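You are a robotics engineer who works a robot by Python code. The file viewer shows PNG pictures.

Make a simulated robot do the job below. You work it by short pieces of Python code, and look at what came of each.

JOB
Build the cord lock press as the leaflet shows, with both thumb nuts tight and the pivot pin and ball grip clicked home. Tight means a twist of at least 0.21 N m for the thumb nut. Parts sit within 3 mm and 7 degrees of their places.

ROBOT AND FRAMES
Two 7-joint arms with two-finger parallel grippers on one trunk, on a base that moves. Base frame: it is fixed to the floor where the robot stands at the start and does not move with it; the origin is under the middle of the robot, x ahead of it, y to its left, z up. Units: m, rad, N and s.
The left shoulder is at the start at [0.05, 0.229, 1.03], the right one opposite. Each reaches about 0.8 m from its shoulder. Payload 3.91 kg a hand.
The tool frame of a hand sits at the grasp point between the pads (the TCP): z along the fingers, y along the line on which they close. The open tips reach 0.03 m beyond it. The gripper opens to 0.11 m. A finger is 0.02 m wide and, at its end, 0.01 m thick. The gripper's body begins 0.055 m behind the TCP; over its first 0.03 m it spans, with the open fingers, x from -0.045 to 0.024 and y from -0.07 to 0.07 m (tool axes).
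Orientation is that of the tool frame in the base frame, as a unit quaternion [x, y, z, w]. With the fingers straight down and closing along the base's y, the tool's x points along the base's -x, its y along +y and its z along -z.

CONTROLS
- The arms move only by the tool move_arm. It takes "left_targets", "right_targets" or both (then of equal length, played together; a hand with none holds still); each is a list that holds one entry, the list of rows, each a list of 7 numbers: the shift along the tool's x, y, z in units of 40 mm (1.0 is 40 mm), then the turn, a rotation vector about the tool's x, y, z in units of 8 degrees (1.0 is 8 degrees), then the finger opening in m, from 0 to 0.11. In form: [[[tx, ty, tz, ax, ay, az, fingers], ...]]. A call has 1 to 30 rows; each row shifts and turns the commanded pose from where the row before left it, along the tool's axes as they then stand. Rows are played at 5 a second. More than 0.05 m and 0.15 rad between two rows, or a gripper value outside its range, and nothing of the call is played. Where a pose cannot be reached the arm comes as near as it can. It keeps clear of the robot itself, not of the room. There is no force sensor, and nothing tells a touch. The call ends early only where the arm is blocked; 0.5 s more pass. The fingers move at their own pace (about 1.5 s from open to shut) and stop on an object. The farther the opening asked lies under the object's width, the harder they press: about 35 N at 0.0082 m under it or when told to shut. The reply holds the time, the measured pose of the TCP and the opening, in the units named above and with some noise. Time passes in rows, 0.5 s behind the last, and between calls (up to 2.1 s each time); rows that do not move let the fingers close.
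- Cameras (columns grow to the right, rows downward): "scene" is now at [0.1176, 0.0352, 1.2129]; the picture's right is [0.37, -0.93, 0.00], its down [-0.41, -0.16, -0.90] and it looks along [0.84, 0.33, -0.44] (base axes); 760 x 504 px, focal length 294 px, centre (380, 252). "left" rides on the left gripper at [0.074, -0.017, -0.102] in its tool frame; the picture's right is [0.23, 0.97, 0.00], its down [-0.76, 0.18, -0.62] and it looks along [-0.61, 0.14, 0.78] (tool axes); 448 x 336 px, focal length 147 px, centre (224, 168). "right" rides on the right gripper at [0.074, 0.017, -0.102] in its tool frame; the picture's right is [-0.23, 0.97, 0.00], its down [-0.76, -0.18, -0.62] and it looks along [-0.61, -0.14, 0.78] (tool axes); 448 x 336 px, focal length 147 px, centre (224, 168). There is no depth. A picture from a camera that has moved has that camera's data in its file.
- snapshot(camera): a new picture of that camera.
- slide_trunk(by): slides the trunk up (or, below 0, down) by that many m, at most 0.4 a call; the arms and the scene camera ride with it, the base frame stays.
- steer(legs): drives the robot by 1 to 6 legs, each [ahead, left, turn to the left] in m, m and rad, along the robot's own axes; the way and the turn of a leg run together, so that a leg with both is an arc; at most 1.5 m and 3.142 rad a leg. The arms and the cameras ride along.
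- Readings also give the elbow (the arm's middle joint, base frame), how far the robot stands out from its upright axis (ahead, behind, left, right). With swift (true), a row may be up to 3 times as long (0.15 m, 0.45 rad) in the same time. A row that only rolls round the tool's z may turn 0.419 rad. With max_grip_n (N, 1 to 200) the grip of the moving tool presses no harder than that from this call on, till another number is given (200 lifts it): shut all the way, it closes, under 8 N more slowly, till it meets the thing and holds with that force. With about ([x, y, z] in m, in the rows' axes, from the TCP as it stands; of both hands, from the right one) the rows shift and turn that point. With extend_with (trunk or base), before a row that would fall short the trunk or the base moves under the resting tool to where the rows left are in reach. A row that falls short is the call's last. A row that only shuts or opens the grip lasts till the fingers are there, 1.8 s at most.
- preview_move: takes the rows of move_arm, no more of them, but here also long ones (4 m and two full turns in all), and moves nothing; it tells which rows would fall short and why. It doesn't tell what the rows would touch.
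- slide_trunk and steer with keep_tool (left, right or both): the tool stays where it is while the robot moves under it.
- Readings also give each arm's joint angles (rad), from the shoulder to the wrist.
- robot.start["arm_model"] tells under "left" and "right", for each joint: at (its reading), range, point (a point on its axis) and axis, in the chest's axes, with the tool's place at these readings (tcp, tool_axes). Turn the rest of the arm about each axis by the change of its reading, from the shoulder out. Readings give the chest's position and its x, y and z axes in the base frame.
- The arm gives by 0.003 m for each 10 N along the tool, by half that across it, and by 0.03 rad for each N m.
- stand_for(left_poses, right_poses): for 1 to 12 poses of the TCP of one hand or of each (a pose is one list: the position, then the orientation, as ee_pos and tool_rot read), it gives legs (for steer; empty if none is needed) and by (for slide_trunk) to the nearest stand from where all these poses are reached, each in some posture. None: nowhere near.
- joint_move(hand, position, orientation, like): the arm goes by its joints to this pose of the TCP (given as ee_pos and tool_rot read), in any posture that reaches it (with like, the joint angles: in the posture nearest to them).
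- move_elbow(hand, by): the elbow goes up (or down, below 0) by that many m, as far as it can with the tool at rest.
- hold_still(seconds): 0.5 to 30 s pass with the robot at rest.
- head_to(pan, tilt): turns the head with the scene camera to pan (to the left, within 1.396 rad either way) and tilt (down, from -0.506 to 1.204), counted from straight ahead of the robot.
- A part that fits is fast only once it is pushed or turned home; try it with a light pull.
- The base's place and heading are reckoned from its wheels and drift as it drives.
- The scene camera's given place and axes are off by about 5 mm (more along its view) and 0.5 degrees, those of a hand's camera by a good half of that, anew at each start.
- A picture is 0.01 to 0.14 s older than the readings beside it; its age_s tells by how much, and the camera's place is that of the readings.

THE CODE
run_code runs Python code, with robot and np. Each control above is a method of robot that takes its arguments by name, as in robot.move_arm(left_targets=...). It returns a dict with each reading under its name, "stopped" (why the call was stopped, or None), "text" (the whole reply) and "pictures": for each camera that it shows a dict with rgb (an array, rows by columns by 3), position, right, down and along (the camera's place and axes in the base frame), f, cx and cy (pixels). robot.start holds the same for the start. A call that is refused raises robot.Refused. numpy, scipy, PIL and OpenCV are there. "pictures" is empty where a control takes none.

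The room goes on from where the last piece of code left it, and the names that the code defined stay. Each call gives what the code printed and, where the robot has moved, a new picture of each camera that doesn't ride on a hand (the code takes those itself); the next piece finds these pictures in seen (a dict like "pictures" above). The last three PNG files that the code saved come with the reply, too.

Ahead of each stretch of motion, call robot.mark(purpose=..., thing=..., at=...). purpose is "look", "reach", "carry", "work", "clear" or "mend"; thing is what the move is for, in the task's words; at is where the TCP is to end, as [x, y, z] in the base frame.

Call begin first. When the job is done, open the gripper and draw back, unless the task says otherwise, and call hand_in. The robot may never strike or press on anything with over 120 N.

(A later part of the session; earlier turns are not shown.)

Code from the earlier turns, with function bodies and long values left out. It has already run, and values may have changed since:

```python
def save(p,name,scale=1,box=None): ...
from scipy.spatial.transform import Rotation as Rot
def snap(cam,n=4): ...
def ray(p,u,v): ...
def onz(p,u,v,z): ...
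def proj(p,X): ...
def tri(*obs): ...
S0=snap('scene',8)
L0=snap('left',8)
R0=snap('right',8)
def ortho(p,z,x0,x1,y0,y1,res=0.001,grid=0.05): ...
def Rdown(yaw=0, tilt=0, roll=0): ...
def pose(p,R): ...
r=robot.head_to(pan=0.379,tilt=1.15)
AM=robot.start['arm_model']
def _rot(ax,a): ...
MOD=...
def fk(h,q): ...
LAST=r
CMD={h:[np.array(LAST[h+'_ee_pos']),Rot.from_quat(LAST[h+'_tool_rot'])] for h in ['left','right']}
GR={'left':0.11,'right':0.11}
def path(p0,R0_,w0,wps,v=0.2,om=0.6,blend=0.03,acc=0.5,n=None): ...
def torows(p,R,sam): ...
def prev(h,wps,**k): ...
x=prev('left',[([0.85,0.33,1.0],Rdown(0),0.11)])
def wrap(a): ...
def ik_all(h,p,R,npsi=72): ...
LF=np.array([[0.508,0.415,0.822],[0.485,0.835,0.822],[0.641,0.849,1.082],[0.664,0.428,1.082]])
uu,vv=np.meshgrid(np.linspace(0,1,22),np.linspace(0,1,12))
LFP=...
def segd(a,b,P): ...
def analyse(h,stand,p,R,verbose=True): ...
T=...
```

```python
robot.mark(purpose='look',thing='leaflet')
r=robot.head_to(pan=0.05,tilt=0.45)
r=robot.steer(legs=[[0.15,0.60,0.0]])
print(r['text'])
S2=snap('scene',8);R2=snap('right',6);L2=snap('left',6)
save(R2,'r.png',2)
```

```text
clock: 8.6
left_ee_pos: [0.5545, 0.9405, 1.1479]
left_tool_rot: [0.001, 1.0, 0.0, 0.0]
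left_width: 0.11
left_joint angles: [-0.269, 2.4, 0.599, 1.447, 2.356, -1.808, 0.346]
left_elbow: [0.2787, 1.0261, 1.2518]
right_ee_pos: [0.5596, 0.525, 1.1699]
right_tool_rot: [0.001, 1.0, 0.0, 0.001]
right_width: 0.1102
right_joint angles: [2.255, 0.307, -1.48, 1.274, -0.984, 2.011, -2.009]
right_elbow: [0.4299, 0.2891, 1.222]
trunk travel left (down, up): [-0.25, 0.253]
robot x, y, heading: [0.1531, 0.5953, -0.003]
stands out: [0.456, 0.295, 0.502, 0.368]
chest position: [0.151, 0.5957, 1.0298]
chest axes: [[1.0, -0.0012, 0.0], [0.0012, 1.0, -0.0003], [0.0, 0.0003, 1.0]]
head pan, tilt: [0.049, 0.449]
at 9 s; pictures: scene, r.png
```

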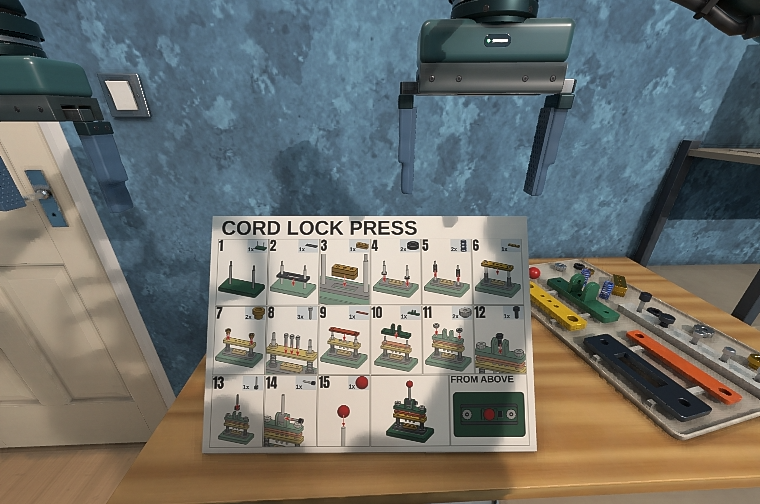

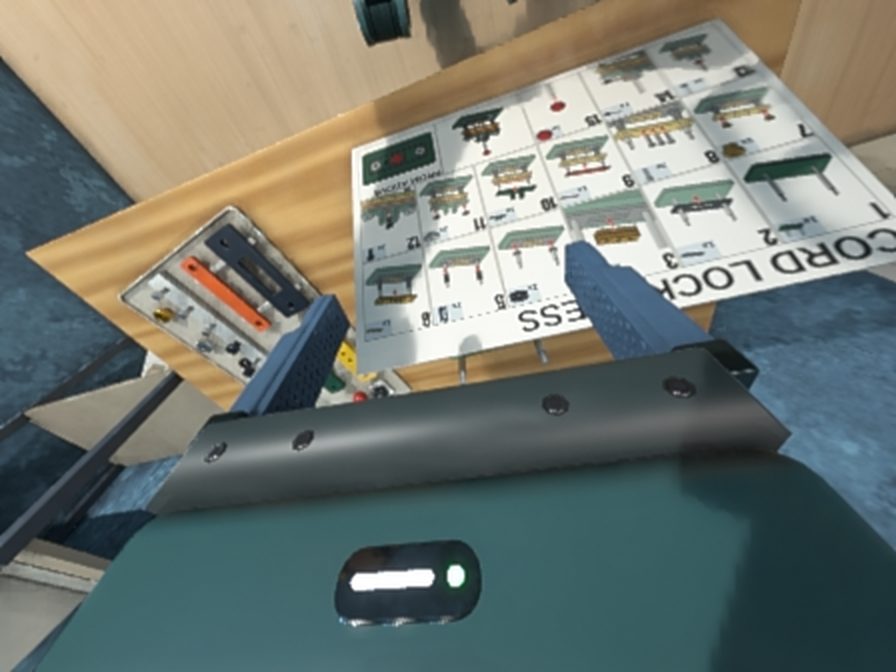

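```python
save(S2,'a.png',8,(210,236,375,378))
save(S2,'b.png',8,(368,236,533,378))
save(S2,'c.png',5,(203,370,535,452))
```

```text
at 9 s; pictures: a.png, b.png, c.png
```

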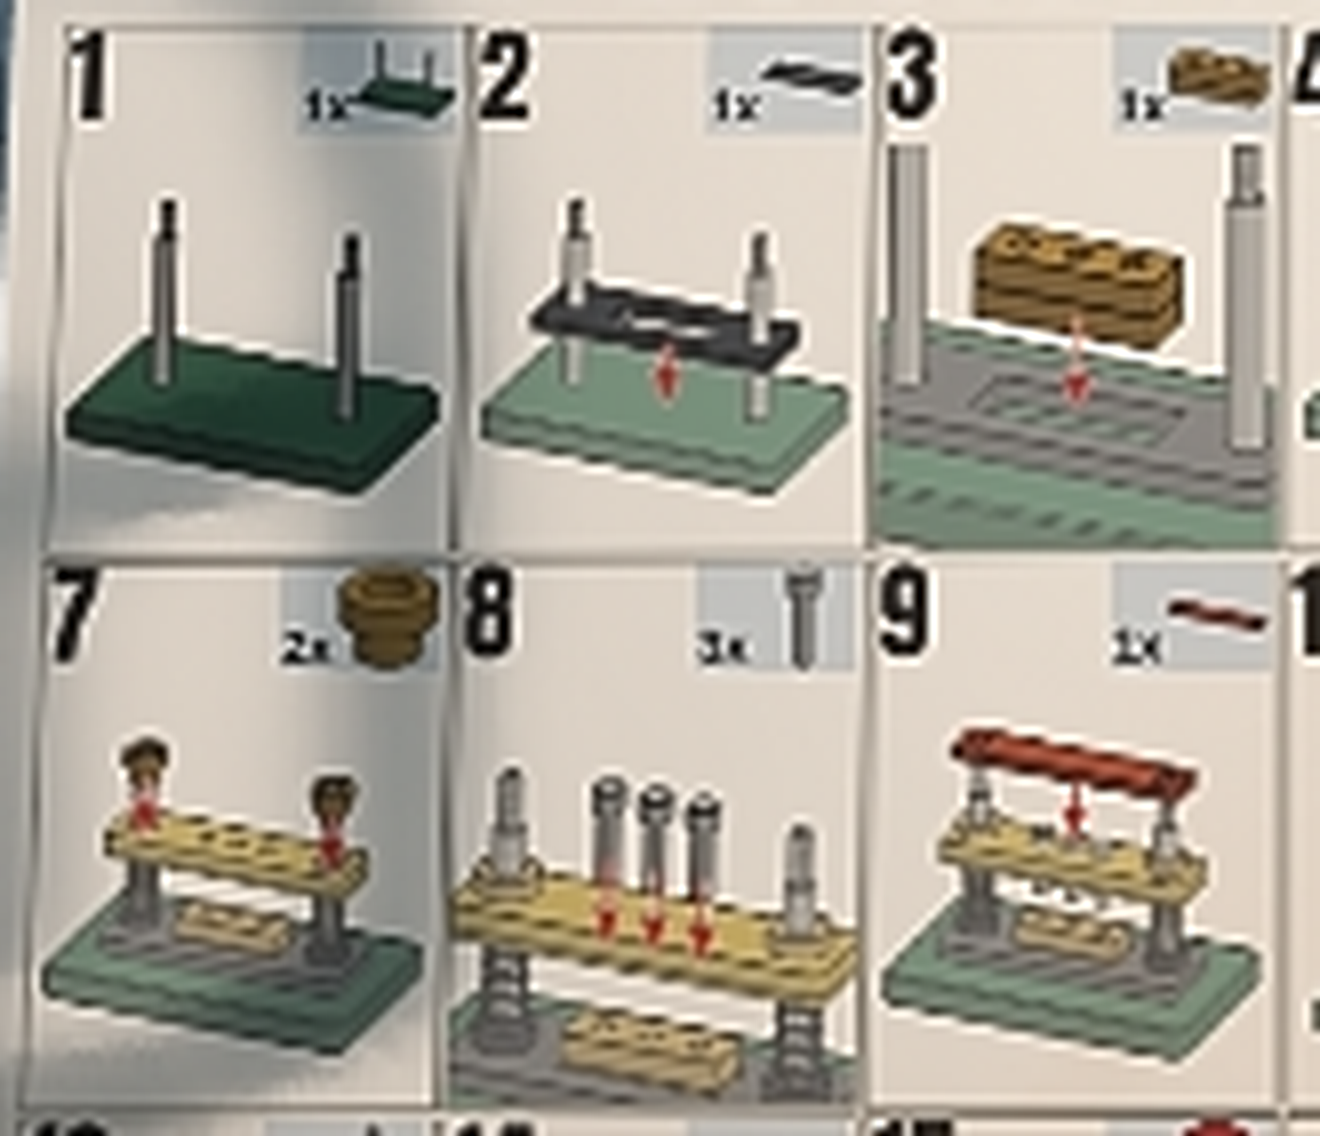

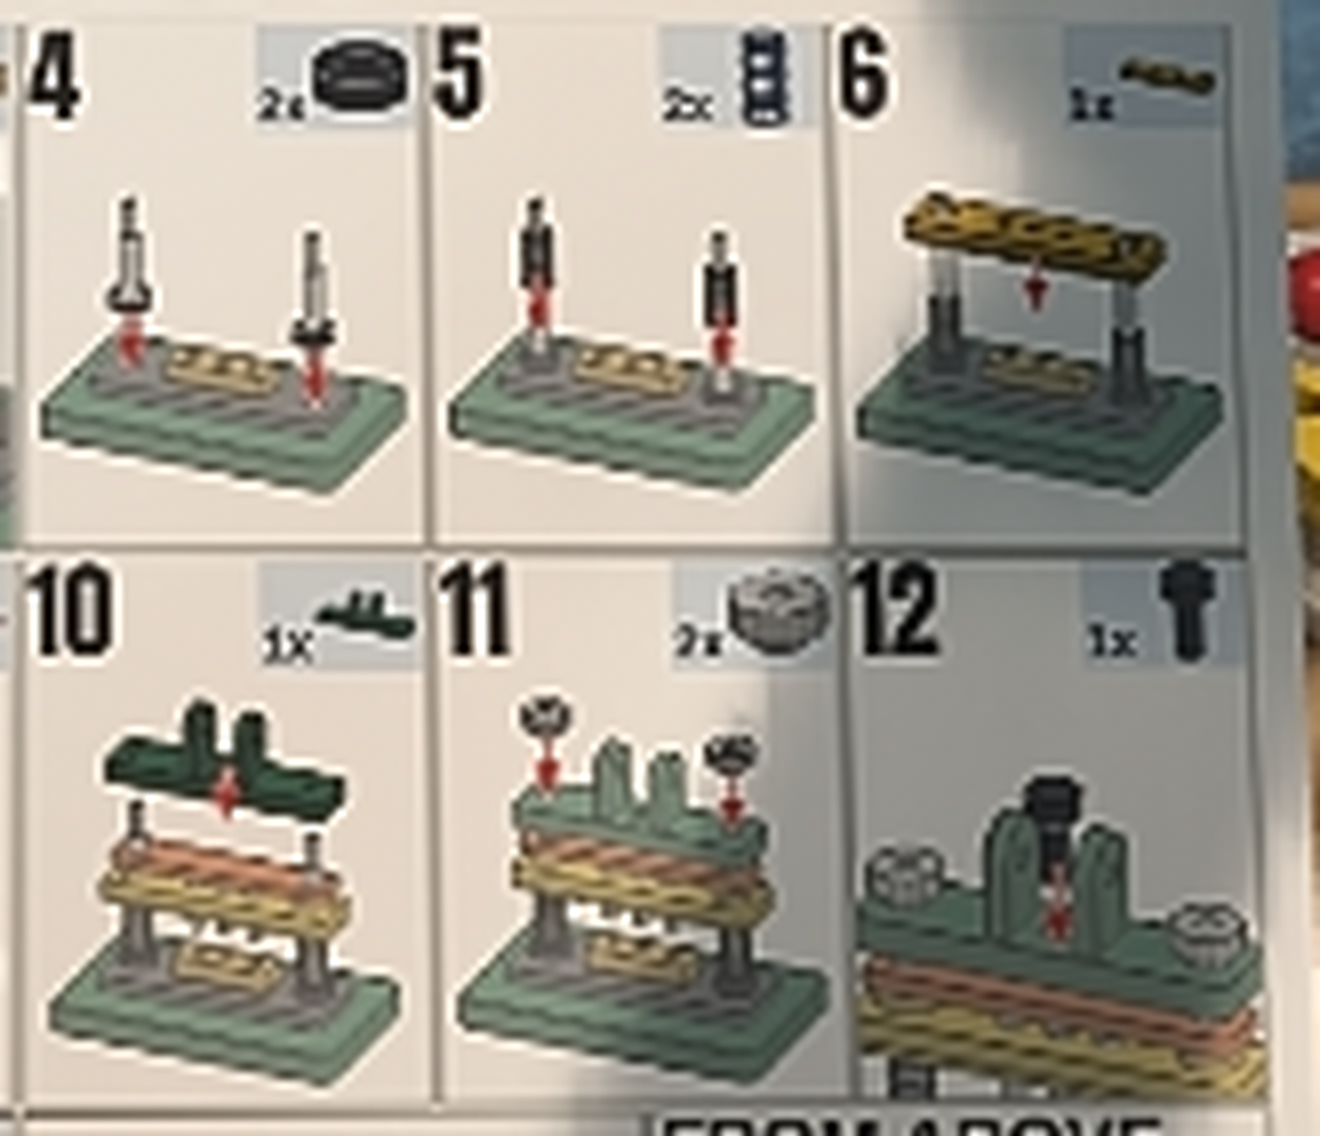

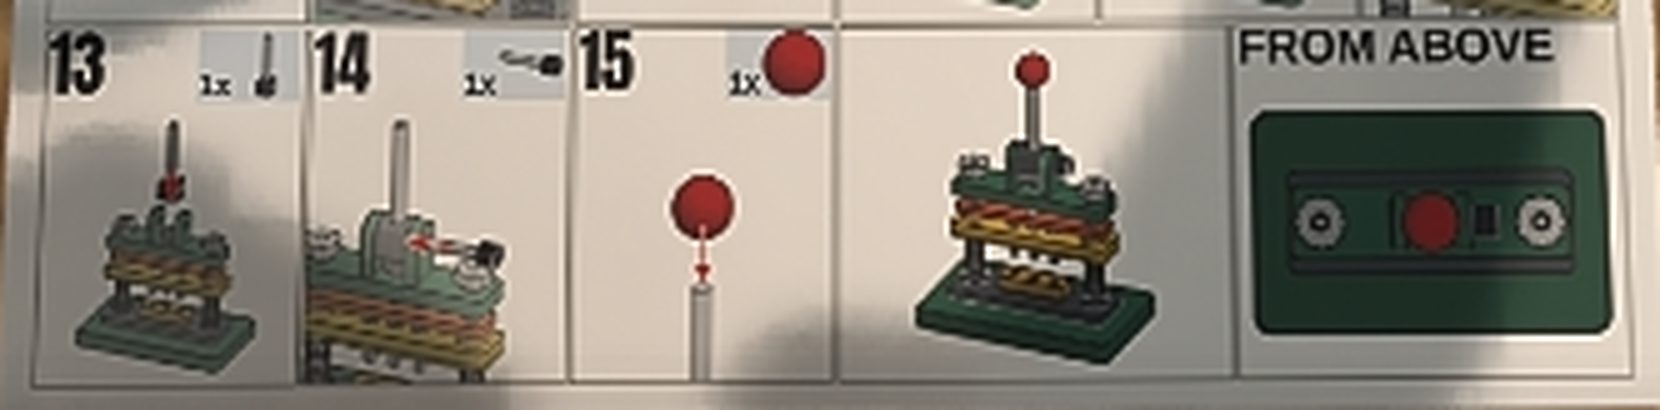

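```python
save(S2,'a.png',12,(206,373,320,450))
save(S2,'b.png',10,(372,373,532,450))
save(S2,'c.png',6,(525,255,760,445))
```

```text
at 9 s; pictures: a.png, b.png, c.png
```

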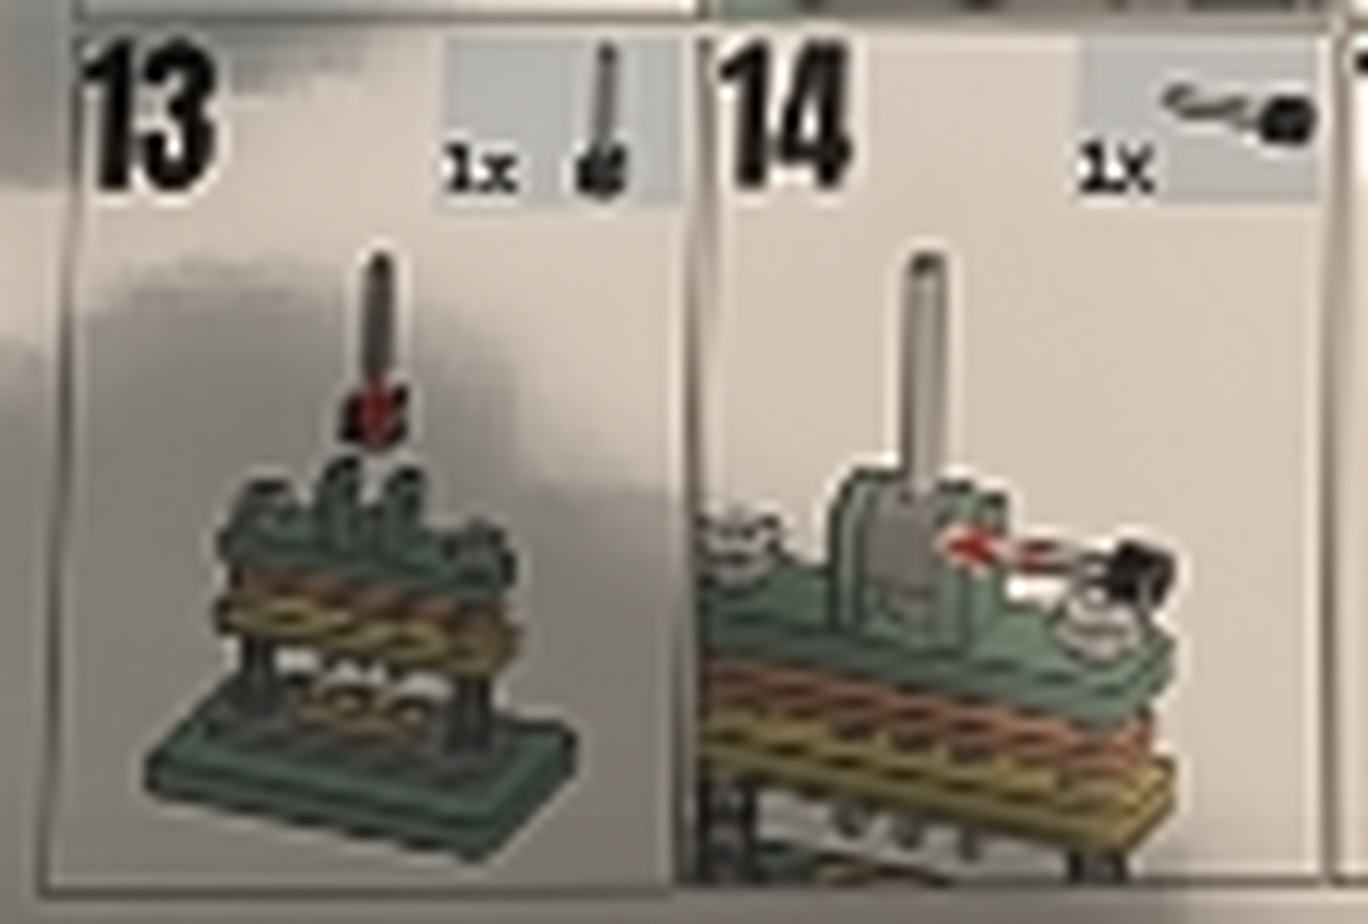

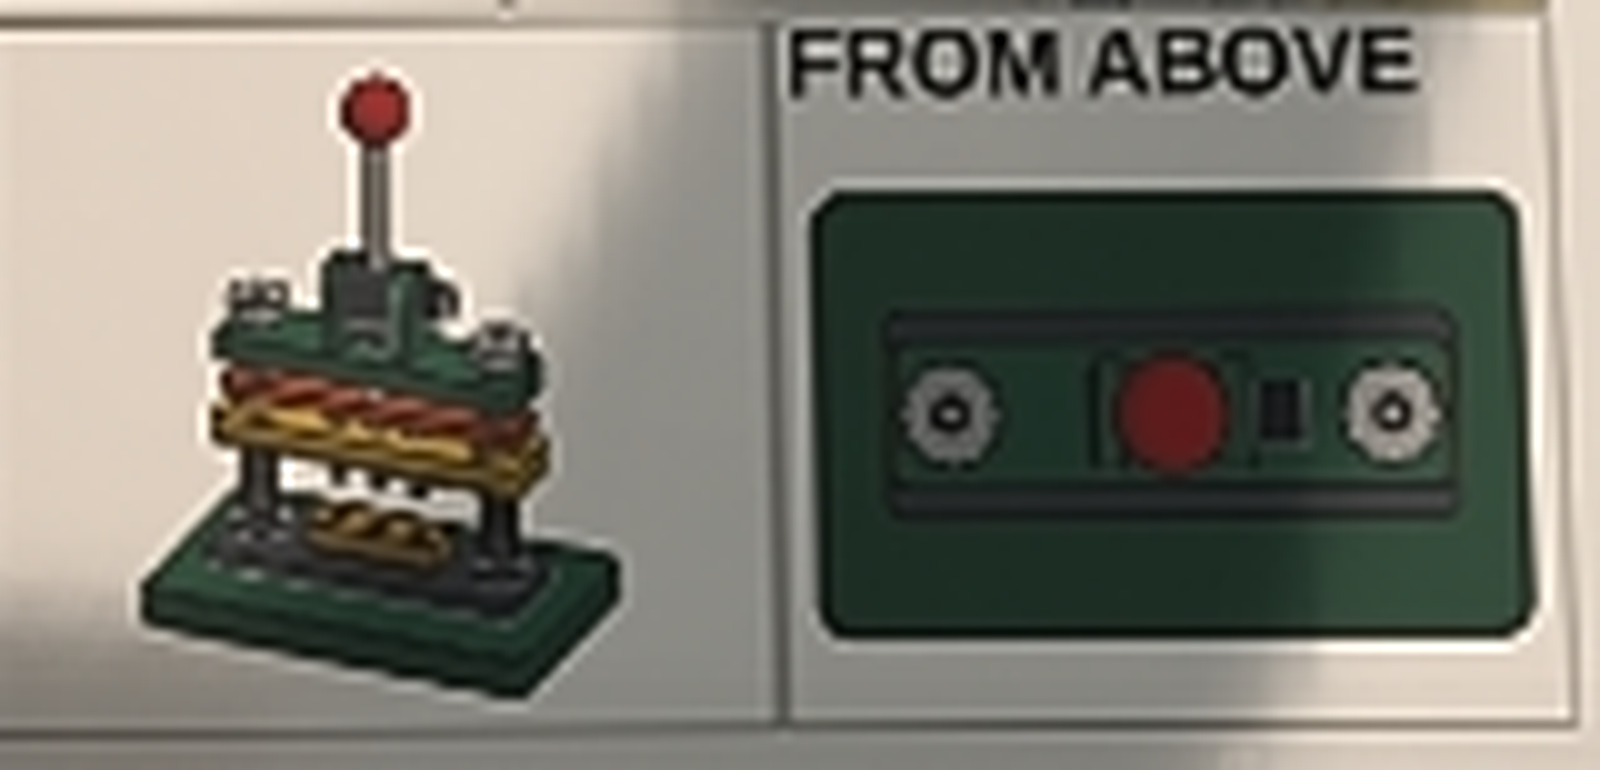

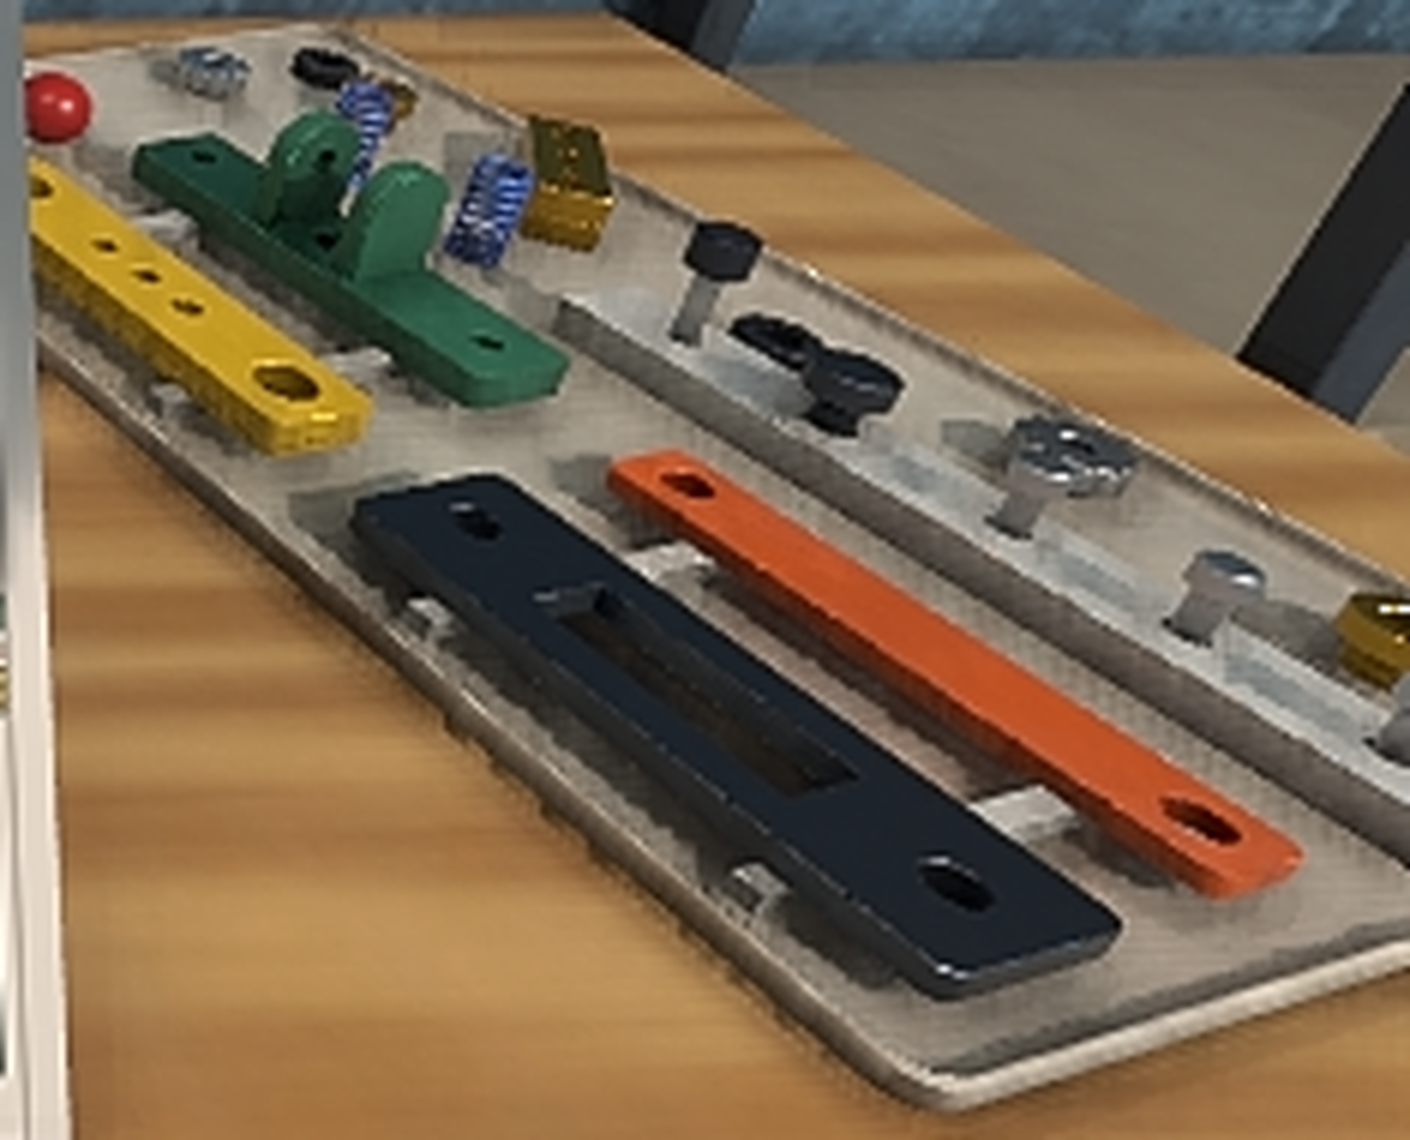

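```python
def a0(x,y): return (S0,360+x/6,190+y/6)
def a2(x,y): return (S2,525+x/6,255+y/6)
pts=dict(darkN=(a0(213,743),a2(953,884)),darkF=(a0(225,553),a2(476,520)),orN=(a0(456,763),a2(1201,822)),orF=(a0(430,567),a2(689,484)),
 yelN=(a0(216,465),a2(285,380)),yelM=(a0(222,401),a2(147,276)),yelF=(a0(227,346),a2(35,189)),grN=(a0(414,472),a2(487,342)),ball=(a0(354,314),a2(56,106)),
 pin=(a0(607,412),a2(725,235)),plunger=(a0(621,513),a2(853,370)),punch2=(a0(667,638),a2(1226,566)),nutN=(a0(805,603),a2(1078,440)),ringN=(a0(708,520),a2(775,328)),ringF=(a0(660,322),a2(326,60)),
 sprN=(a0(575,377),a2(503,165)),sprF=(a0(555,312),a2(367,92)),die=(a0(698,388),a2(568,152)),trayFL=(a0(63,825),a2(945,1085)),trayBR=(a0(715,303),a2(345,30)),nutF=(a0(535,312),a2(214,62)),
 cheekN=(a0(410,350),a2(412,162)),cheekF=(a0(410,302),a2(322,112)))
EST={}
for k,o in pts.items():
    X,e=tri(*o);EST[k]=X;print(k,X.round(4),e)
print(np.linalg.norm(EST['darkN']-EST['darkF']),np.linalg.norm(EST['orN']-EST['orF']),np.linalg.norm(EST['yelN']-EST['yelF']))
for k,o in dict(TL=((S0,163,165),(S2,213,216)),TR=((S0,307,175),(S2,527,216)),BL=((S0,140,281),(S2,203,453)),BR=((S0,281,314),(S2,537,452))).items(): print(k,tri(*o))
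save(R0,'a.png',10,(365,135,448,205));save(R2,'b.png',10,(215,160,290,200))
```

```text
darkN [0.5765 0.1841 0.8408] [array([ 0.1, -0.3]), array([-0. ,  0.5])]
darkF [0.6952 0.2197 0.8404] [array([ 0.2, -0.6]), array([-0.1,  0.9])]
orN [0.5988 0.1061 0.8389] [array([ 0.1, -0.3]), array([-0. ,  0.5])]
orF [0.7176 0.1417 0.8383] [array([ 0.1, -0.4]), array([-0.1,  0.6])]
yelN [0.7553 0.2444 0.8443] [array([ 0.1, -0.4]), array([-0.1,  0.6])]
yelM [0.8136 0.2616 0.8442] [array([ 0.1, -0.2]), array([-0.1,  0.4])]
yelF [0.8699 0.2782 0.8448] [array([ 0. , -0.2]), array([-0. ,  0.3])]
grN [0.7814 0.1637 0.8434] [array([ 0.1, -0.2]), array([-0.1,  0.3])]
ball [0.9508 0.2348 0.8362] [array([ 0.1, -0.3]), array([-0.1,  0.4])]
pin [0.7961 0.0887 0.8794] [array([ 0. , -0.2]), array([-0.1,  0.2])]
plunger [0.7513 0.0747 0.8587] [array([ 0. , -0.2]), array([-0.1,  0.3])]
punch2 [0.6642 0.0481 0.8618] [array([ 0.1, -0.2]), array([-0.1,  0.3])]
nutN [0.7454 0.0024 0.8381] [array([ 0.1, -0.3]), array([-0.1,  0.4])]
ringN [0.8106 0.0427 0.8308] [array([ 0.1, -0.5]), array([-0.1,  0.7])]
ringF [1.0145 0.0853 0.8291] [array([ 0. , -0.1]), array([-0. ,  0.1])]
sprN [0.8671 0.1102 0.8609] [array([ 0.2, -0.6]), array([-0.1,  0.8])]
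sprF [0.9223 0.1294 0.8643] [array([-0.1,  0.4]), array([ 0. , -0.4])]
die [0.9032 0.0579 0.8473] [array([ 0.1, -0.3]), array([-0.1,  0.4])]
trayFL [0.5318 0.2193 0.8314] [array([ 0.4, -0.9]), array([0.1, 1.7])]
trayBR [1.0446 0.0605 0.8309] [array([-0.1,  0.2]), array([ 0. , -0.2])]
nutF [0.9939 0.1475 0.8353] [array([ 0.2, -0.7]), array([-0.1,  0.9])]
cheekN [0.8226 0.1772 0.8848] [array([ 0.4, -1.5]), array([-0.3,  2. ])]
cheekF [0.8606 0.1874 0.887 ] [array([ 0. , -0.2]), array([-0.1,  0.3])]
0.12387740110431641 0.1240388699316982 0.11949851426024871
TL (array([0.6319781 , 0.83726432, 1.08609721]), [array([ 0.1, -0.7]), array([-0.1,  1.4])])
TR (array([0.65898839, 0.42102911, 1.08522215]), [array([ 0. , -0.2]), array([-0.1,  0.4])])
BL (array([0.48614505, 0.83394741, 0.82285439]), [array([ 0.6, -0.4]), array([-0.9,  1.5])])
BR (array([0.50612342, 0.41367625, 0.82588255]), [array([ 0.4, -0.6]), array([-0. ,  1.3])])
at 9 s; pictures: a.png, b.png
```

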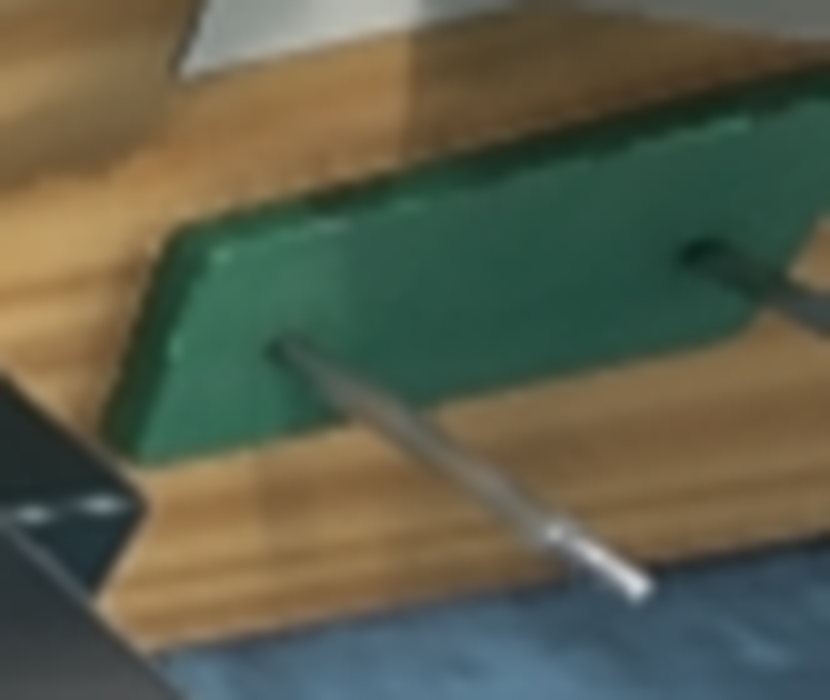

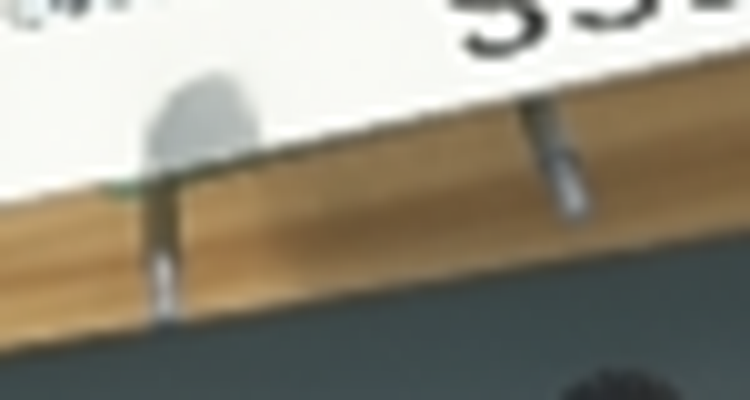

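```python
def mirror(p):
    q=dict(p);M=np.array([1,-1,1.])
    for k in ['position','right','down','along']: q[k]=p[k]*M
    return q
X,e=tri((mirror(L0),199.3,3.5),(R0,204.4,18.4));print(X,e,onz(R0,184.4,23.2,X[2]))
print('post1 top',tri((S0,324,206),(R0,429,194),(R2,231.4,192)))
P1=tri((S0,324,206),(R0,429,194),(R2,231.4,192))[0]
print('post2 top',onz(R2,272.3,181.5,P1[2]))
print('post1 foot',tri((S0,326,244),(R0,393.5,170)))
for uv in [(393.5,170),(435.5,160.5),(385,160),(379,181),(439,168)]: print(onz(R0,*uv,0.84))
print('edge',[onz(S2,*uv,0.822).round(3) for uv in [(440,503),(758,480)]],[onz(R2,*uv,0.822).round(3) for uv in [(14,125),(175,54),(300,2)]])
```

```text
[ 0.15160884 -0.13643538 -0.03000248] [array([-0.1,  0.6]), array([-0.1, -0.5])] [ 0.14557288 -0.26688036 -0.03000248]
post1 top (array([0.82055279, 0.48850279, 0.9651297 ]), [array([ 0.1, -1.1]), array([-0.9, -0.2]), array([ 0.2, -0.8])])
post2 top [0.8067207  0.61155443 0.9651297 ]
post1 foot (array([0.83737489, 0.50518442, 0.83236637]), [array([-0.1, -0.2]), array([-0.3, -0.1])])
[0.82930676 0.49656101 0.84      ]
[0.81308852 0.62347657 0.84      ]
[0.76924051 0.44451522 0.84      ]
[0.88162868 0.46668468 0.84      ]
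[0.85696951 0.65881107 0.84      ]
edge [array([0.45 , 0.542, 0.822]), array([0.49 , 0.165, 0.822])] [array([ 0.514, -0.155,  0.822]), array([0.465, 0.425, 0.822]), array([0.445, 0.713, 0.822])]
at 9 s; pictures: none, as the robot has not moved
```

```python
LAST=r
def emul(stand,poses,h='right'):
    x,y,hd,z=stand;Rb=Rot.from_euler('z',hd,degrees=True);c=np.array([x,y,z])
    Rc=Rot.from_matrix(np.array(LAST['chest axes']).T);cc=np.array(LAST['chest position'])
    sam=[(cc+Rc.apply(Rb.inv().apply(np.array(p)-c)),Rc*Rb.inv()*R,0.08) for p,R in poses]
    rows=torows(np.array(LAST[h+'_ee_pos']),Rot.from_quat(LAST[h+'_tool_rot']),sam)
    try: return robot.preview_move(**{h+'_targets':[rows]})['text']
    except Exception as e: return 'ERR '+str(e)
def Ra(hd,tilt=0): # camera on the side of heading hd (tool x toward hd), fingers tilted toward hd
    return Rdown(hd,tilt,180)
for st in [(0.16,0.33,60,1.17),(0.16,0.36,50,1.17),(0.17,0.40,40,1.17)]:
    print(st)
    A=[([0.62,0.35,1.2],Ra(-80)),([0.636,0.2,1.0],Ra(-20)),([0.636,0.2,0.865],Ra(17)),([0.636,0.2,0.95],Ra(17)),([0.8,0.35,1.03],Ra(-40)),([0.814,0.55,1.03],Ra(-83)),([0.814,0.55,0.89],Ra(-83)),([0.814,0.55,1.03],Ra(-83)),([0.8,0.3,1.03],Ra(-40)),
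       ([0.62,0.035,0.95],Ra(-20)),([0.62,0.035,0.88],Ra(-20)),([0.62,0.035,0.95],Ra(-20)),([0.8,0.35,1.03],Ra(-40)),([0.814,0.55,1.03],Ra(-83)),([0.814,0.55,0.94],Ra(-83))]
    print(' A',emul(st,A))
    B=[([0.62,0.35,1.2],Ra(-80)),([0.9,0.15,1.0],Ra(-20,30)),([1.014,0.085,0.85],Ra(-15,30)),([0.95,0.15,1.0],Ra(-15,30)),([0.807,0.612,1.03],Ra(30,30)),([0.807,0.612,0.88],Ra(30,30)),([0.807,0.612,1.03],Ra(30,30)),([0.82,0.3,1.03],Ra(0,30)),
       ([0.67,-0.02,0.95],Ra(-40,30)),([0.67,-0.02,0.85],Ra(-40,30)),([0.7,0.05,1.0],Ra(-40,30)),([0.82,0.4,1.03],Ra(30,30)),([0.807,0.612,1.03],Ra(30,30))]
    print(' B',emul(st,B))
```

```text
(0.16, 0.33, 60, 1.17)
 A right hand would fall short: row 1, 2, 3, 4, 5, 6, 7, 8, 9, 10, 11, 12, 13, 14, 15 (row 1: joint 1, 6 at its end (1 is at the shoulder); short by 0.058 m and 0.105 rad; another posture of the arm reaches the last pose; with extend_with the robot looks for a place from which the rows are in reach)
 B right hand would fall short: row 1, 2, 3, 4, 5, 6, 7, 8, 9, 10, 11, 12, 13 (row 1: joint 1, 6 at its end (1 is at the shoulder); short by 0.058 m and 0.105 rad; another posture of the arm reaches the last pose; with extend_with the robot looks for a place from which the rows are in reach)
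(0.16, 0.36, 50, 1.17)
 A right hand would fall short: row 1, 2, 3, 4, 5, 6, 7, 8, 9, 10, 11, 12, 13, 14, 15 (row 1: joint 6, 7 at its end (1 is at the shoulder); short by 0.046 m and 0.122 rad; another posture of the arm reaches the last pose; with extend_with the robot looks for a place from which the rows are in reach)
 B right hand would fall short: row 1, 2, 3, 4, 5, 6, 7, 8, 9, 10, 11, 12, 13 (row 1: joint 6, 7 at its end (1 is at the shoulder); short by 0.046 m and 0.122 rad; another posture of the arm reaches the last pose; with extend_with the robot looks for a place from which the rows are in reach)
(0.17, 0.4, 40, 1.17)
 A right hand would fall short: row 1, 2, 3, 4, 5, 6, 7, 8, 9, 10, 11, 12, 13, 14, 15 (row 1: joint 6, 7 at its end (1 is at the shoulder); short by 0.053 m and 0.192 rad; another posture of the arm reaches the last pose; with extend_with the robot looks for a place from which the rows are in reach)
 B right hand would fall short: row 1, 2, 3, 4, 5, 6, 7, 8, 9, 10, 11, 12, 13 (row 1: joint 6, 7 at its end (1 is at the shoulder); short by 0.053 m and 0.192 rad; another posture of the arm reaches the last pose; with extend_with the robot looks for a place from which the rows are in reach)
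at 9 s; pictures: scene
```

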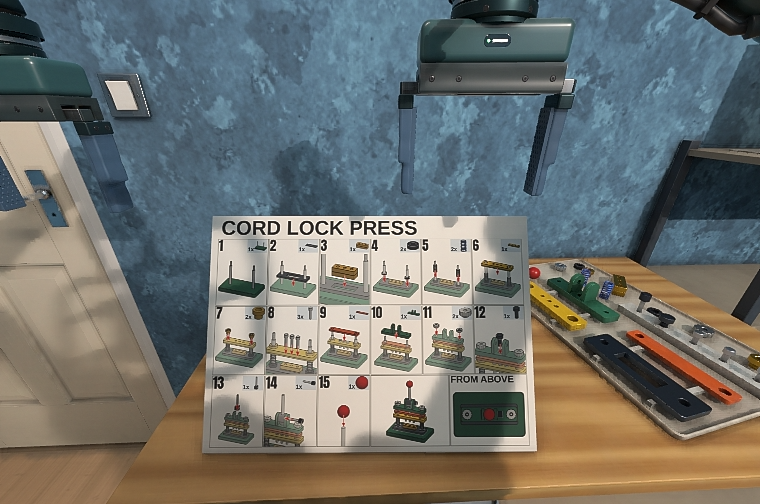

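```python
for st in [(0.16,0.33,60,1.17),(0.16,0.36,50,1.17),(0.17,0.40,40,1.17),(0.16,0.33,60,1.22),(0.16,0.36,50,1.22)]:
    print(st)
    I=[([0.64,0.4,1.18],Ra(150)),([0.7,0.25,1.08],Ra(70))]
    A=I+[([0.636,0.2,1.0],Ra(17)),([0.636,0.2,0.865],Ra(17)),([0.636,0.2,0.95],Ra(17)),([0.8,0.35,1.03],Ra(-40)),([0.814,0.55,1.03],Ra(-83)),([0.814,0.55,0.89],Ra(-83)),([0.814,0.55,1.03],Ra(-83)),([0.8,0.3,1.03],Ra(-40)),
       ([0.62,0.035,0.95],Ra(-20)),([0.62,0.035,0.88],Ra(-20)),([0.62,0.035,0.95],Ra(-20)),([0.8,0.35,1.03],Ra(-40)),([0.814,0.55,1.03],Ra(-83)),([0.814,0.55,0.94],Ra(-83))]
    print(' A',emul(st,A))
    B=I+[([0.9,0.15,1.0],Ra(-20,30)),([1.014,0.085,0.85],Ra(-15,30)),([0.95,0.15,1.0],Ra(-15,30)),([0.807,0.612,1.03],Ra(30,30)),([0.807,0.612,0.88],Ra(30,30)),([0.807,0.612,1.03],Ra(30,30)),([0.82,0.3,1.03],Ra(0,30)),
       ([0.67,-0.02,0.95],Ra(-40,30)),([0.67,-0.02,0.85],Ra(-40,30)),([0.7,0.05,1.0],Ra(-40,30)),([0.82,0.4,1.03],Ra(30,30)),([0.807,0.612,1.03],Ra(30,30))]
    print(' B',emul(st,B))
```

```text
(0.16, 0.33, 60, 1.17)
 A right hand would fall short: row 2, 3, 4, 5, 6, 11, 12, 14, 15, 16 (row 2: joint 1, 6 at its end (1 is at the shoulder); short by 0.182 m and 1.326 rad; another posture of the arm reaches the last pose; with extend_with the robot looks for a place from which the rows are in reach)
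 B right hand would fall short: row 2, 3, 4, 5, 6, 10, 12, 13 (row 2: joint 1, 6 at its end (1 is at the shoulder); short by 0.182 m and 1.326 rad; another posture of the arm reaches the last pose; with extend_with the robot looks for a place from which the rows are in reach)
(0.16, 0.36, 50, 1.17)
 A right hand would fall short: row 2, 3 (row 2: joint 1, 6 at its end (1 is at the shoulder); short by 0.098 m and 0.716 rad; another posture of the arm reaches the last pose; with extend_with the robot looks for a place from which the rows are in reach)
 B right hand would fall short: row 2, 3 (row 2: joint 1, 6 at its end (1 is at the shoulder); short by 0.098 m and 0.716 rad; another posture of the arm reaches the last pose; with extend_with the robot looks for a place from which the rows are in reach)
(0.17, 0.4, 40, 1.17)
 A every row is in reach
 B every row is in reach
(0.16, 0.33, 60, 1.22)
 A every row is in reach
 B every row is in reach
(0.16, 0.36, 50, 1.22)
 A every row is in reach
 B every row is in reach
at 9 s; pictures: scene
```

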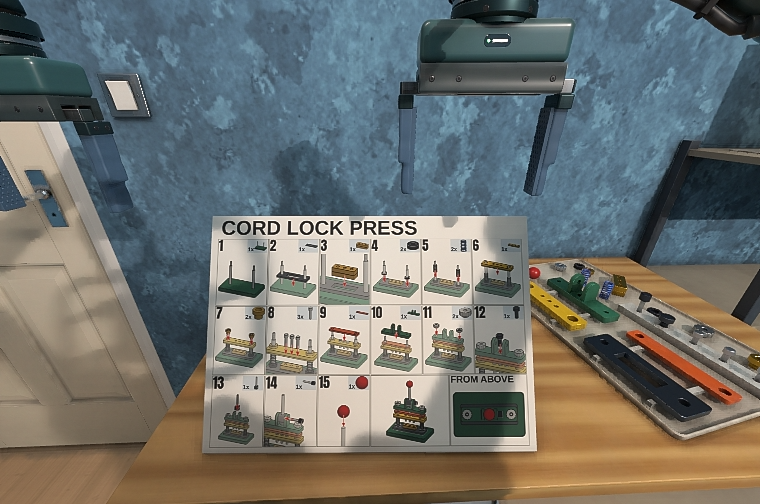

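```python
robot.mark(purpose='reach',thing='the stand between the parts tray and the press base')
r=robot.slide_trunk(by=0.185)
r=robot.steer(legs=[[0.008,-0.245,0.0],[0,0,0.963]])
print(r['text'])
r=robot.head_to(pan=-0.95,tilt=0.70)
LAST=r
S3=snap('scene',8);R3=snap('right',6)
save(R3,'r.png',2)
```

```text
clock: 16.7
left_ee_pos: [0.1248, 0.8791, 1.3319]
left_tool_rot: [-0.445, 0.895, 0.0, 0.0]
left_width: 0.11
left_joint angles: [-0.269, 2.4, 0.602, 1.443, 2.354, -1.812, 0.346]
left_elbow: [-0.1073, 0.7116, 1.4385]
right_ee_pos: [0.4599, 0.6345, 1.3545]
right_tool_rot: [-0.445, 0.896, 0.001, 0.0]
right_width: 0.1102
right_joint angles: [2.257, 0.305, -1.48, 1.271, -0.984, 2.012, -2.011]
right_elbow: [0.5677, 0.3903, 1.4076]
trunk travel left (down, up): [-0.434, 0.069]
robot x, y, heading: [0.158, 0.3507, 0.922]
stands out: [0.456, 0.295, 0.501, 0.368]
chest position: [0.157, 0.3481, 1.2137]
chest axes: [[0.6029, 0.7978, -0.0001], [-0.7978, 0.6029, 0.0003], [0.0002, -0.0001, 1.0]]
head pan, tilt: [0.049, 0.449]
at 18 s; pictures: scene, r.png
```

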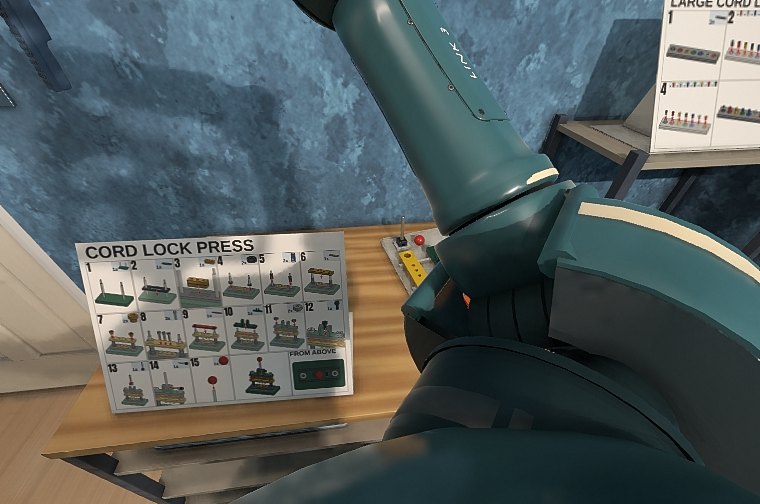

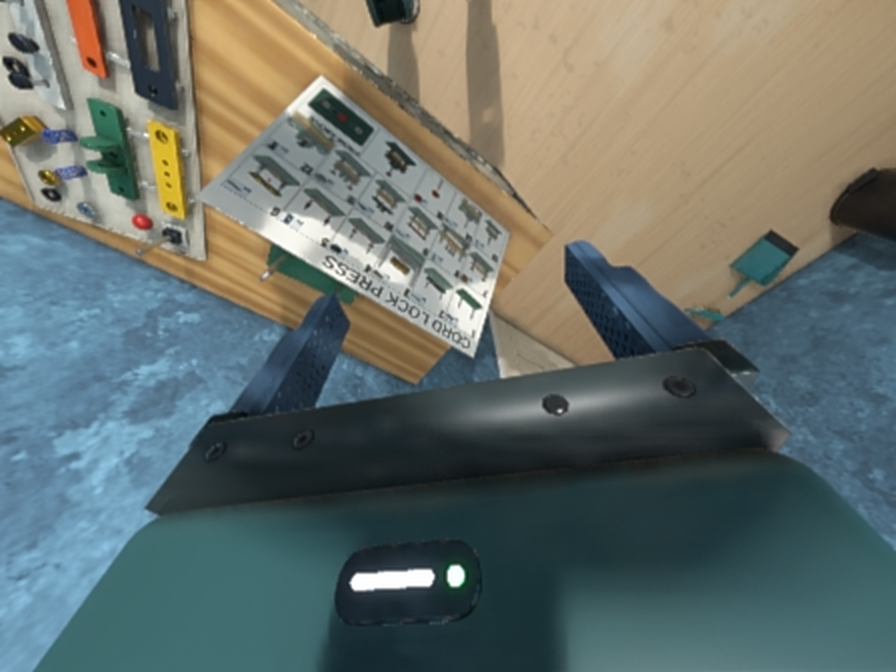

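```python
from scipy.optimize import least_squares
LC=dict(TL=[0.632,0.8373,1.086],TR=[0.659,0.421,1.085],BL=[0.486,0.834,0.824],BR=[0.506,0.4137,0.824])
obs=[(S3,LC['TL'],(75,243)),(S3,LC['TR'],(344,232)),(S3,LC['BL'],(113,414)),(S3,LC['BR'],(353,395)),(S3,EST['ball'],(419.5,240.5)),(R3,LC['TL'],(237,178)),(R3,LC['TR'],(99.5,98.5)),(R3,LC['BR'],(161,37.5)),(R3,EST['ball'],(71,111)),(R3,EST['yelN'],(81,68))]
def drift(X,x):
    c=np.array([0.158,0.35,0]);return Rot.from_euler('z',x[2]).apply(np.array(X)-c)+c+[x[0],x[1],0]
f=lambda x:np.concatenate([proj(p,drift(X,x))-uv for p,X,uv in obs])
sol=least_squares(f,[0,0,0]);print(sol.x,f(sol.x).round(1));DR=sol.x
for k in EST: print(k,drift(EST[k],DR).round(3))
for k in LC: print(k,drift(LC[k],DR).round(3))
print(drift(P1,DR),drift([0.8067,0.6116,0.965],DR))
```

```text
[-0.0021018  -0.00062835 -0.00378535] [ 1.3  2.   0.7  0.   0.6 -0.7  0.8  1.8  1.6  0.2 -0.4 -0.8  0.7  1.2
  1.1  0.9  2.  -0.1  2.   1.4]
darkN [0.574 0.182 0.841]
darkF [0.693 0.217 0.84 ]
orN [0.596 0.104 0.839]
orF [0.715 0.139 0.838]
yelN [0.753 0.241 0.844]
yelM [0.811 0.259 0.844]
yelF [0.867 0.275 0.845]
grN [0.779 0.161 0.843]
ball [0.948 0.231 0.836]
pin [0.793 0.086 0.879]
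plunger [0.748 0.072 0.859]
punch2 [0.661 0.046 0.862]
nutN [ 0.742 -0.     0.838]
ringN [0.807 0.04  0.831]
ringF [1.011 0.081 0.829]
sprN [0.864 0.107 0.861]
sprF [0.919 0.126 0.864]
die [0.9   0.054 0.847]
trayFL [0.529 0.217 0.831]
trayBR [1.041 0.056 0.831]
nutF [0.991 0.144 0.835]
cheekN [0.82  0.174 0.885]
cheekF [0.858 0.184 0.887]
TL [0.632 0.835 1.086]
TR [0.657 0.418 1.085]
BL [0.486 0.832 0.824]
BR [0.504 0.412 0.824]
[0.81897053 0.48536546 0.9651297 ] [0.8055838  0.60851423 0.965     ]
at 18 s; pictures: none, as the robot has not moved
```

```python
def meas(h='right'): return np.array(LAST[h+'_ee_pos']),Rot.from_quat(LAST[h+'_tool_rot'])
CMD={h:list(meas(h)) for h in ['left','right']}
LOG=[]
def status(h='right'):
    p,R=meas(h);dp=(p-CMD[h][0])*1000;dr=np.degrees((R*CMD[h][1].inv()).as_rotvec())
    q=np.array(LAST[h+'_joint angles']);E=np.array(LAST[h+'_elbow']);W=p-0.19*R.apply([0,0,1])
    print('t=%.1f p=%s err_mm=%s err_deg=%s w=%.4f q=%s elbow=%s clr=%.3f chestz=%.4f stop=%s'%(LAST['clock'],p.round(4),dp.round(1),dr.round(2),LAST[h+'_width'],q.round(2),E.round(3),segd(E,W,LFP),LAST['chest position'][2],LAST['stopped']))
def play(sam,h='right',check=True,**kw):
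    global LAST
    for i in range(0,len(sam),30):
        part=sam[i:i+30];rows=torows(*CMD[h],part)
        if check:
            t=robot.preview_move(**{h+'_targets':[rows]})['text']
            if 'every row is in reach' not in t: print('PREVIEW:',t);return False
        LAST=robot.move_arm(**{h+'_targets':[rows]},**kw)
        CMD[h]=[part[-1][0].copy(),part[-1][1]];GR[h]=part[-1][2];LOG.append((h,CMD[h][0].copy(),CMD[h][1],{k:v for k,v in LAST.items() if k!='pictures'}))
        if LAST['stopped']: status(h);print(LAST['text']);return False
    status(h);return True
def go(wps,h='right',grip=None,**k):
    sam=path(*CMD[h],GR[h],wps,**k)
    if 30<len(sam)<38: 
        s2=path(*CMD[h],GR[h],wps,**{**k,'n':30});rw=np.array(torows(*CMD[h],s2))
        if np.linalg.norm(rw[:,:3],axis=1).max()*0.04<0.0499 and np.radians(np.linalg.norm(rw[:,3:6],axis=1).max()*8)<0.1499: sam=s2
    return play(sam,h,**({'max_grip_n':grip} if grip else {}))
V={}
def look(name,n=8,h='right',sc=2):
    p=snap(h,n);p['tp'],p['tR']=meas(h);p['cp'],p['cR']=CMD[h][0].copy(),CMD[h][1];p['w']=LAST[h+'_width'];V[name]=p
    if sc: save(p,'v.png',sc)
    return p
robot.mark(purpose='reach',thing='holder plate, passing over the press base',at=[0.634,0.2,0.865])
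go([([0.70,0.58,1.22],Ra(-165)),([0.78,0.55,1.09],Ra(170))])
print(LAST.keys(),LAST['pictures'].keys())
p=look('b1');print({k:v for k,v in p.items() if k!='rgb'})
```

```text
t=21.4 p=[0.7804 0.5481 1.0914] err_mm=[ 0.4 -1.9  1.4] err_deg=[0.01 0.11 0.13] w=0.1102 q=[ 2.    0.88 -2.06  1.29 -1.27  1.51 -1.71] elbow=[0.67  0.268 1.294] clr=0.216 chestz=1.2125 stop=None
dict_keys(['stopped', 'text', 'clock', 'left_ee_pos', 'left_tool_rot', 'left_width', 'left_joint angles', 'left_elbow', 'right_ee_pos', 'right_tool_rot', 'right_width', 'right_joint angles', 'right_elbow', "right joints allow a turn about the tool's z of", 'trunk travel left (down, up)', 'robot x, y, heading', 'stands out', 'chest position', 'chest axes', 'head pan, tilt', 'pictures']) dict_keys([])
{'position': array([0.7111, 0.5772, 1.1952]), 'right': array([0.3898, 0.9209, 0.0024]), 'down': array([ 0.7201, -0.3064,  0.6226]), 'along': array([ 0.574 , -0.2409, -0.7825]), 'f': 146.7, 'cx': 224.0, 'cy': 168.0, 'age_s': 0.078, 'std': np.float64(4.048807876249407), 'pstd': array([0., 0., 0.]), 'tp': array([0.7804, 0.5481, 1.0914]), 'tR': Rotation.from_matrix(array([[-9.85197311e-01,  1.71412619e-01, -1.99316999e-03],
                            [ 1.71412619e-01,  9.85199312e-01,  1.72101023e-04],
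                            [ 1.99316999e-03, -1.72101023e-04, -9.99997999e-01]])), 'cp': array([0.78, 0.55, 1.09]), 'cR': Rotation.from_matrix(array([[-9.84807753e-01,  1.73648178e-01, -1.20604166e-16],
                            [ 1.73648178e-01,  9.84807753e-01,  2.12657685e-17],
                            [ 1.22464680e-16,  9.24446373e-33, -1.00000000e+00]])), 'w': 0.1102}
at 21 s; pictures: scene, v.png
```

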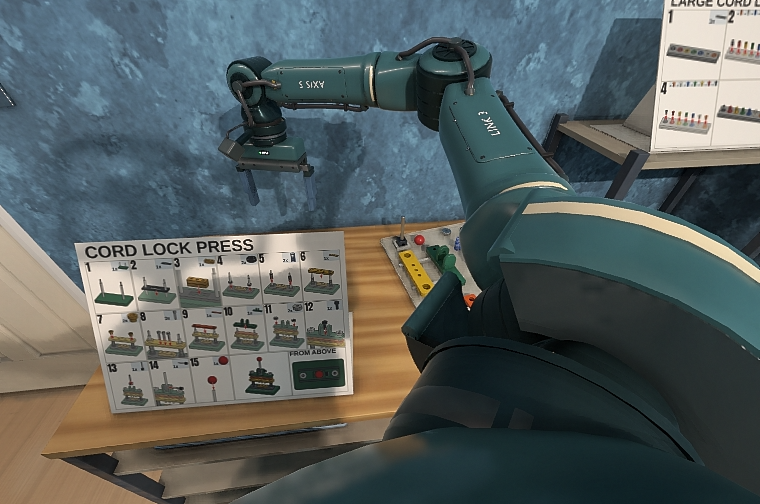

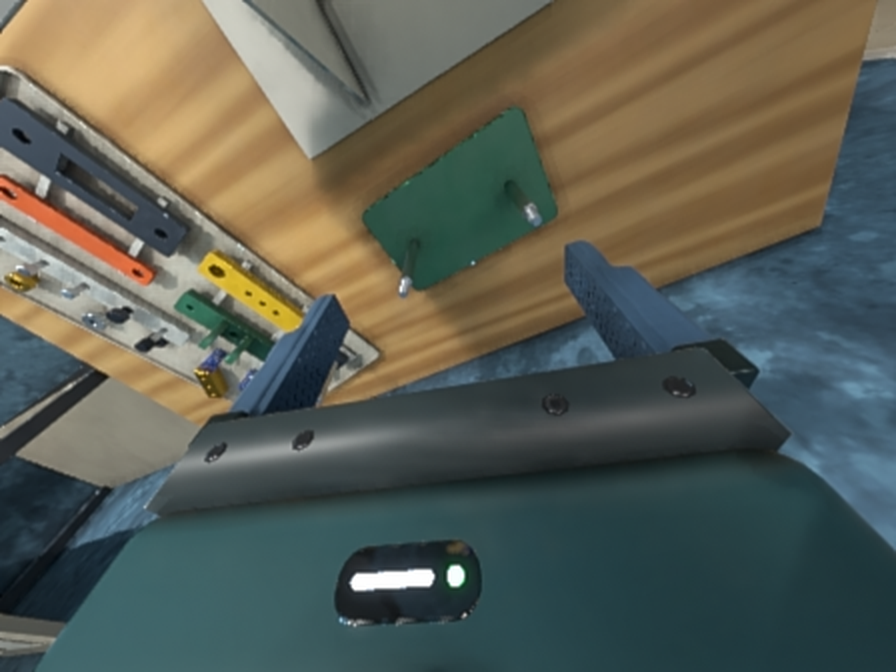

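```python
go([([0.80,0.47,1.015],Ra(105))])
print(LAST["right joints allow a turn about the tool's z of"])
p=look('b2',sc=3)
```

```text
t=24.1 p=[0.8009 0.4687 1.0162] err_mm=[ 0.9 -1.3  1.2] err_deg=[-0.07 -0.09  0.11] w=0.1102 q=[ 1.94  1.12 -2.11  1.45 -1.39  1.38 -0.64] elbow=[0.676 0.202 1.257] clr=0.175 chestz=1.2147 stop=None
[3.665, -2.269]
at 24 s; pictures: scene, v.png
```

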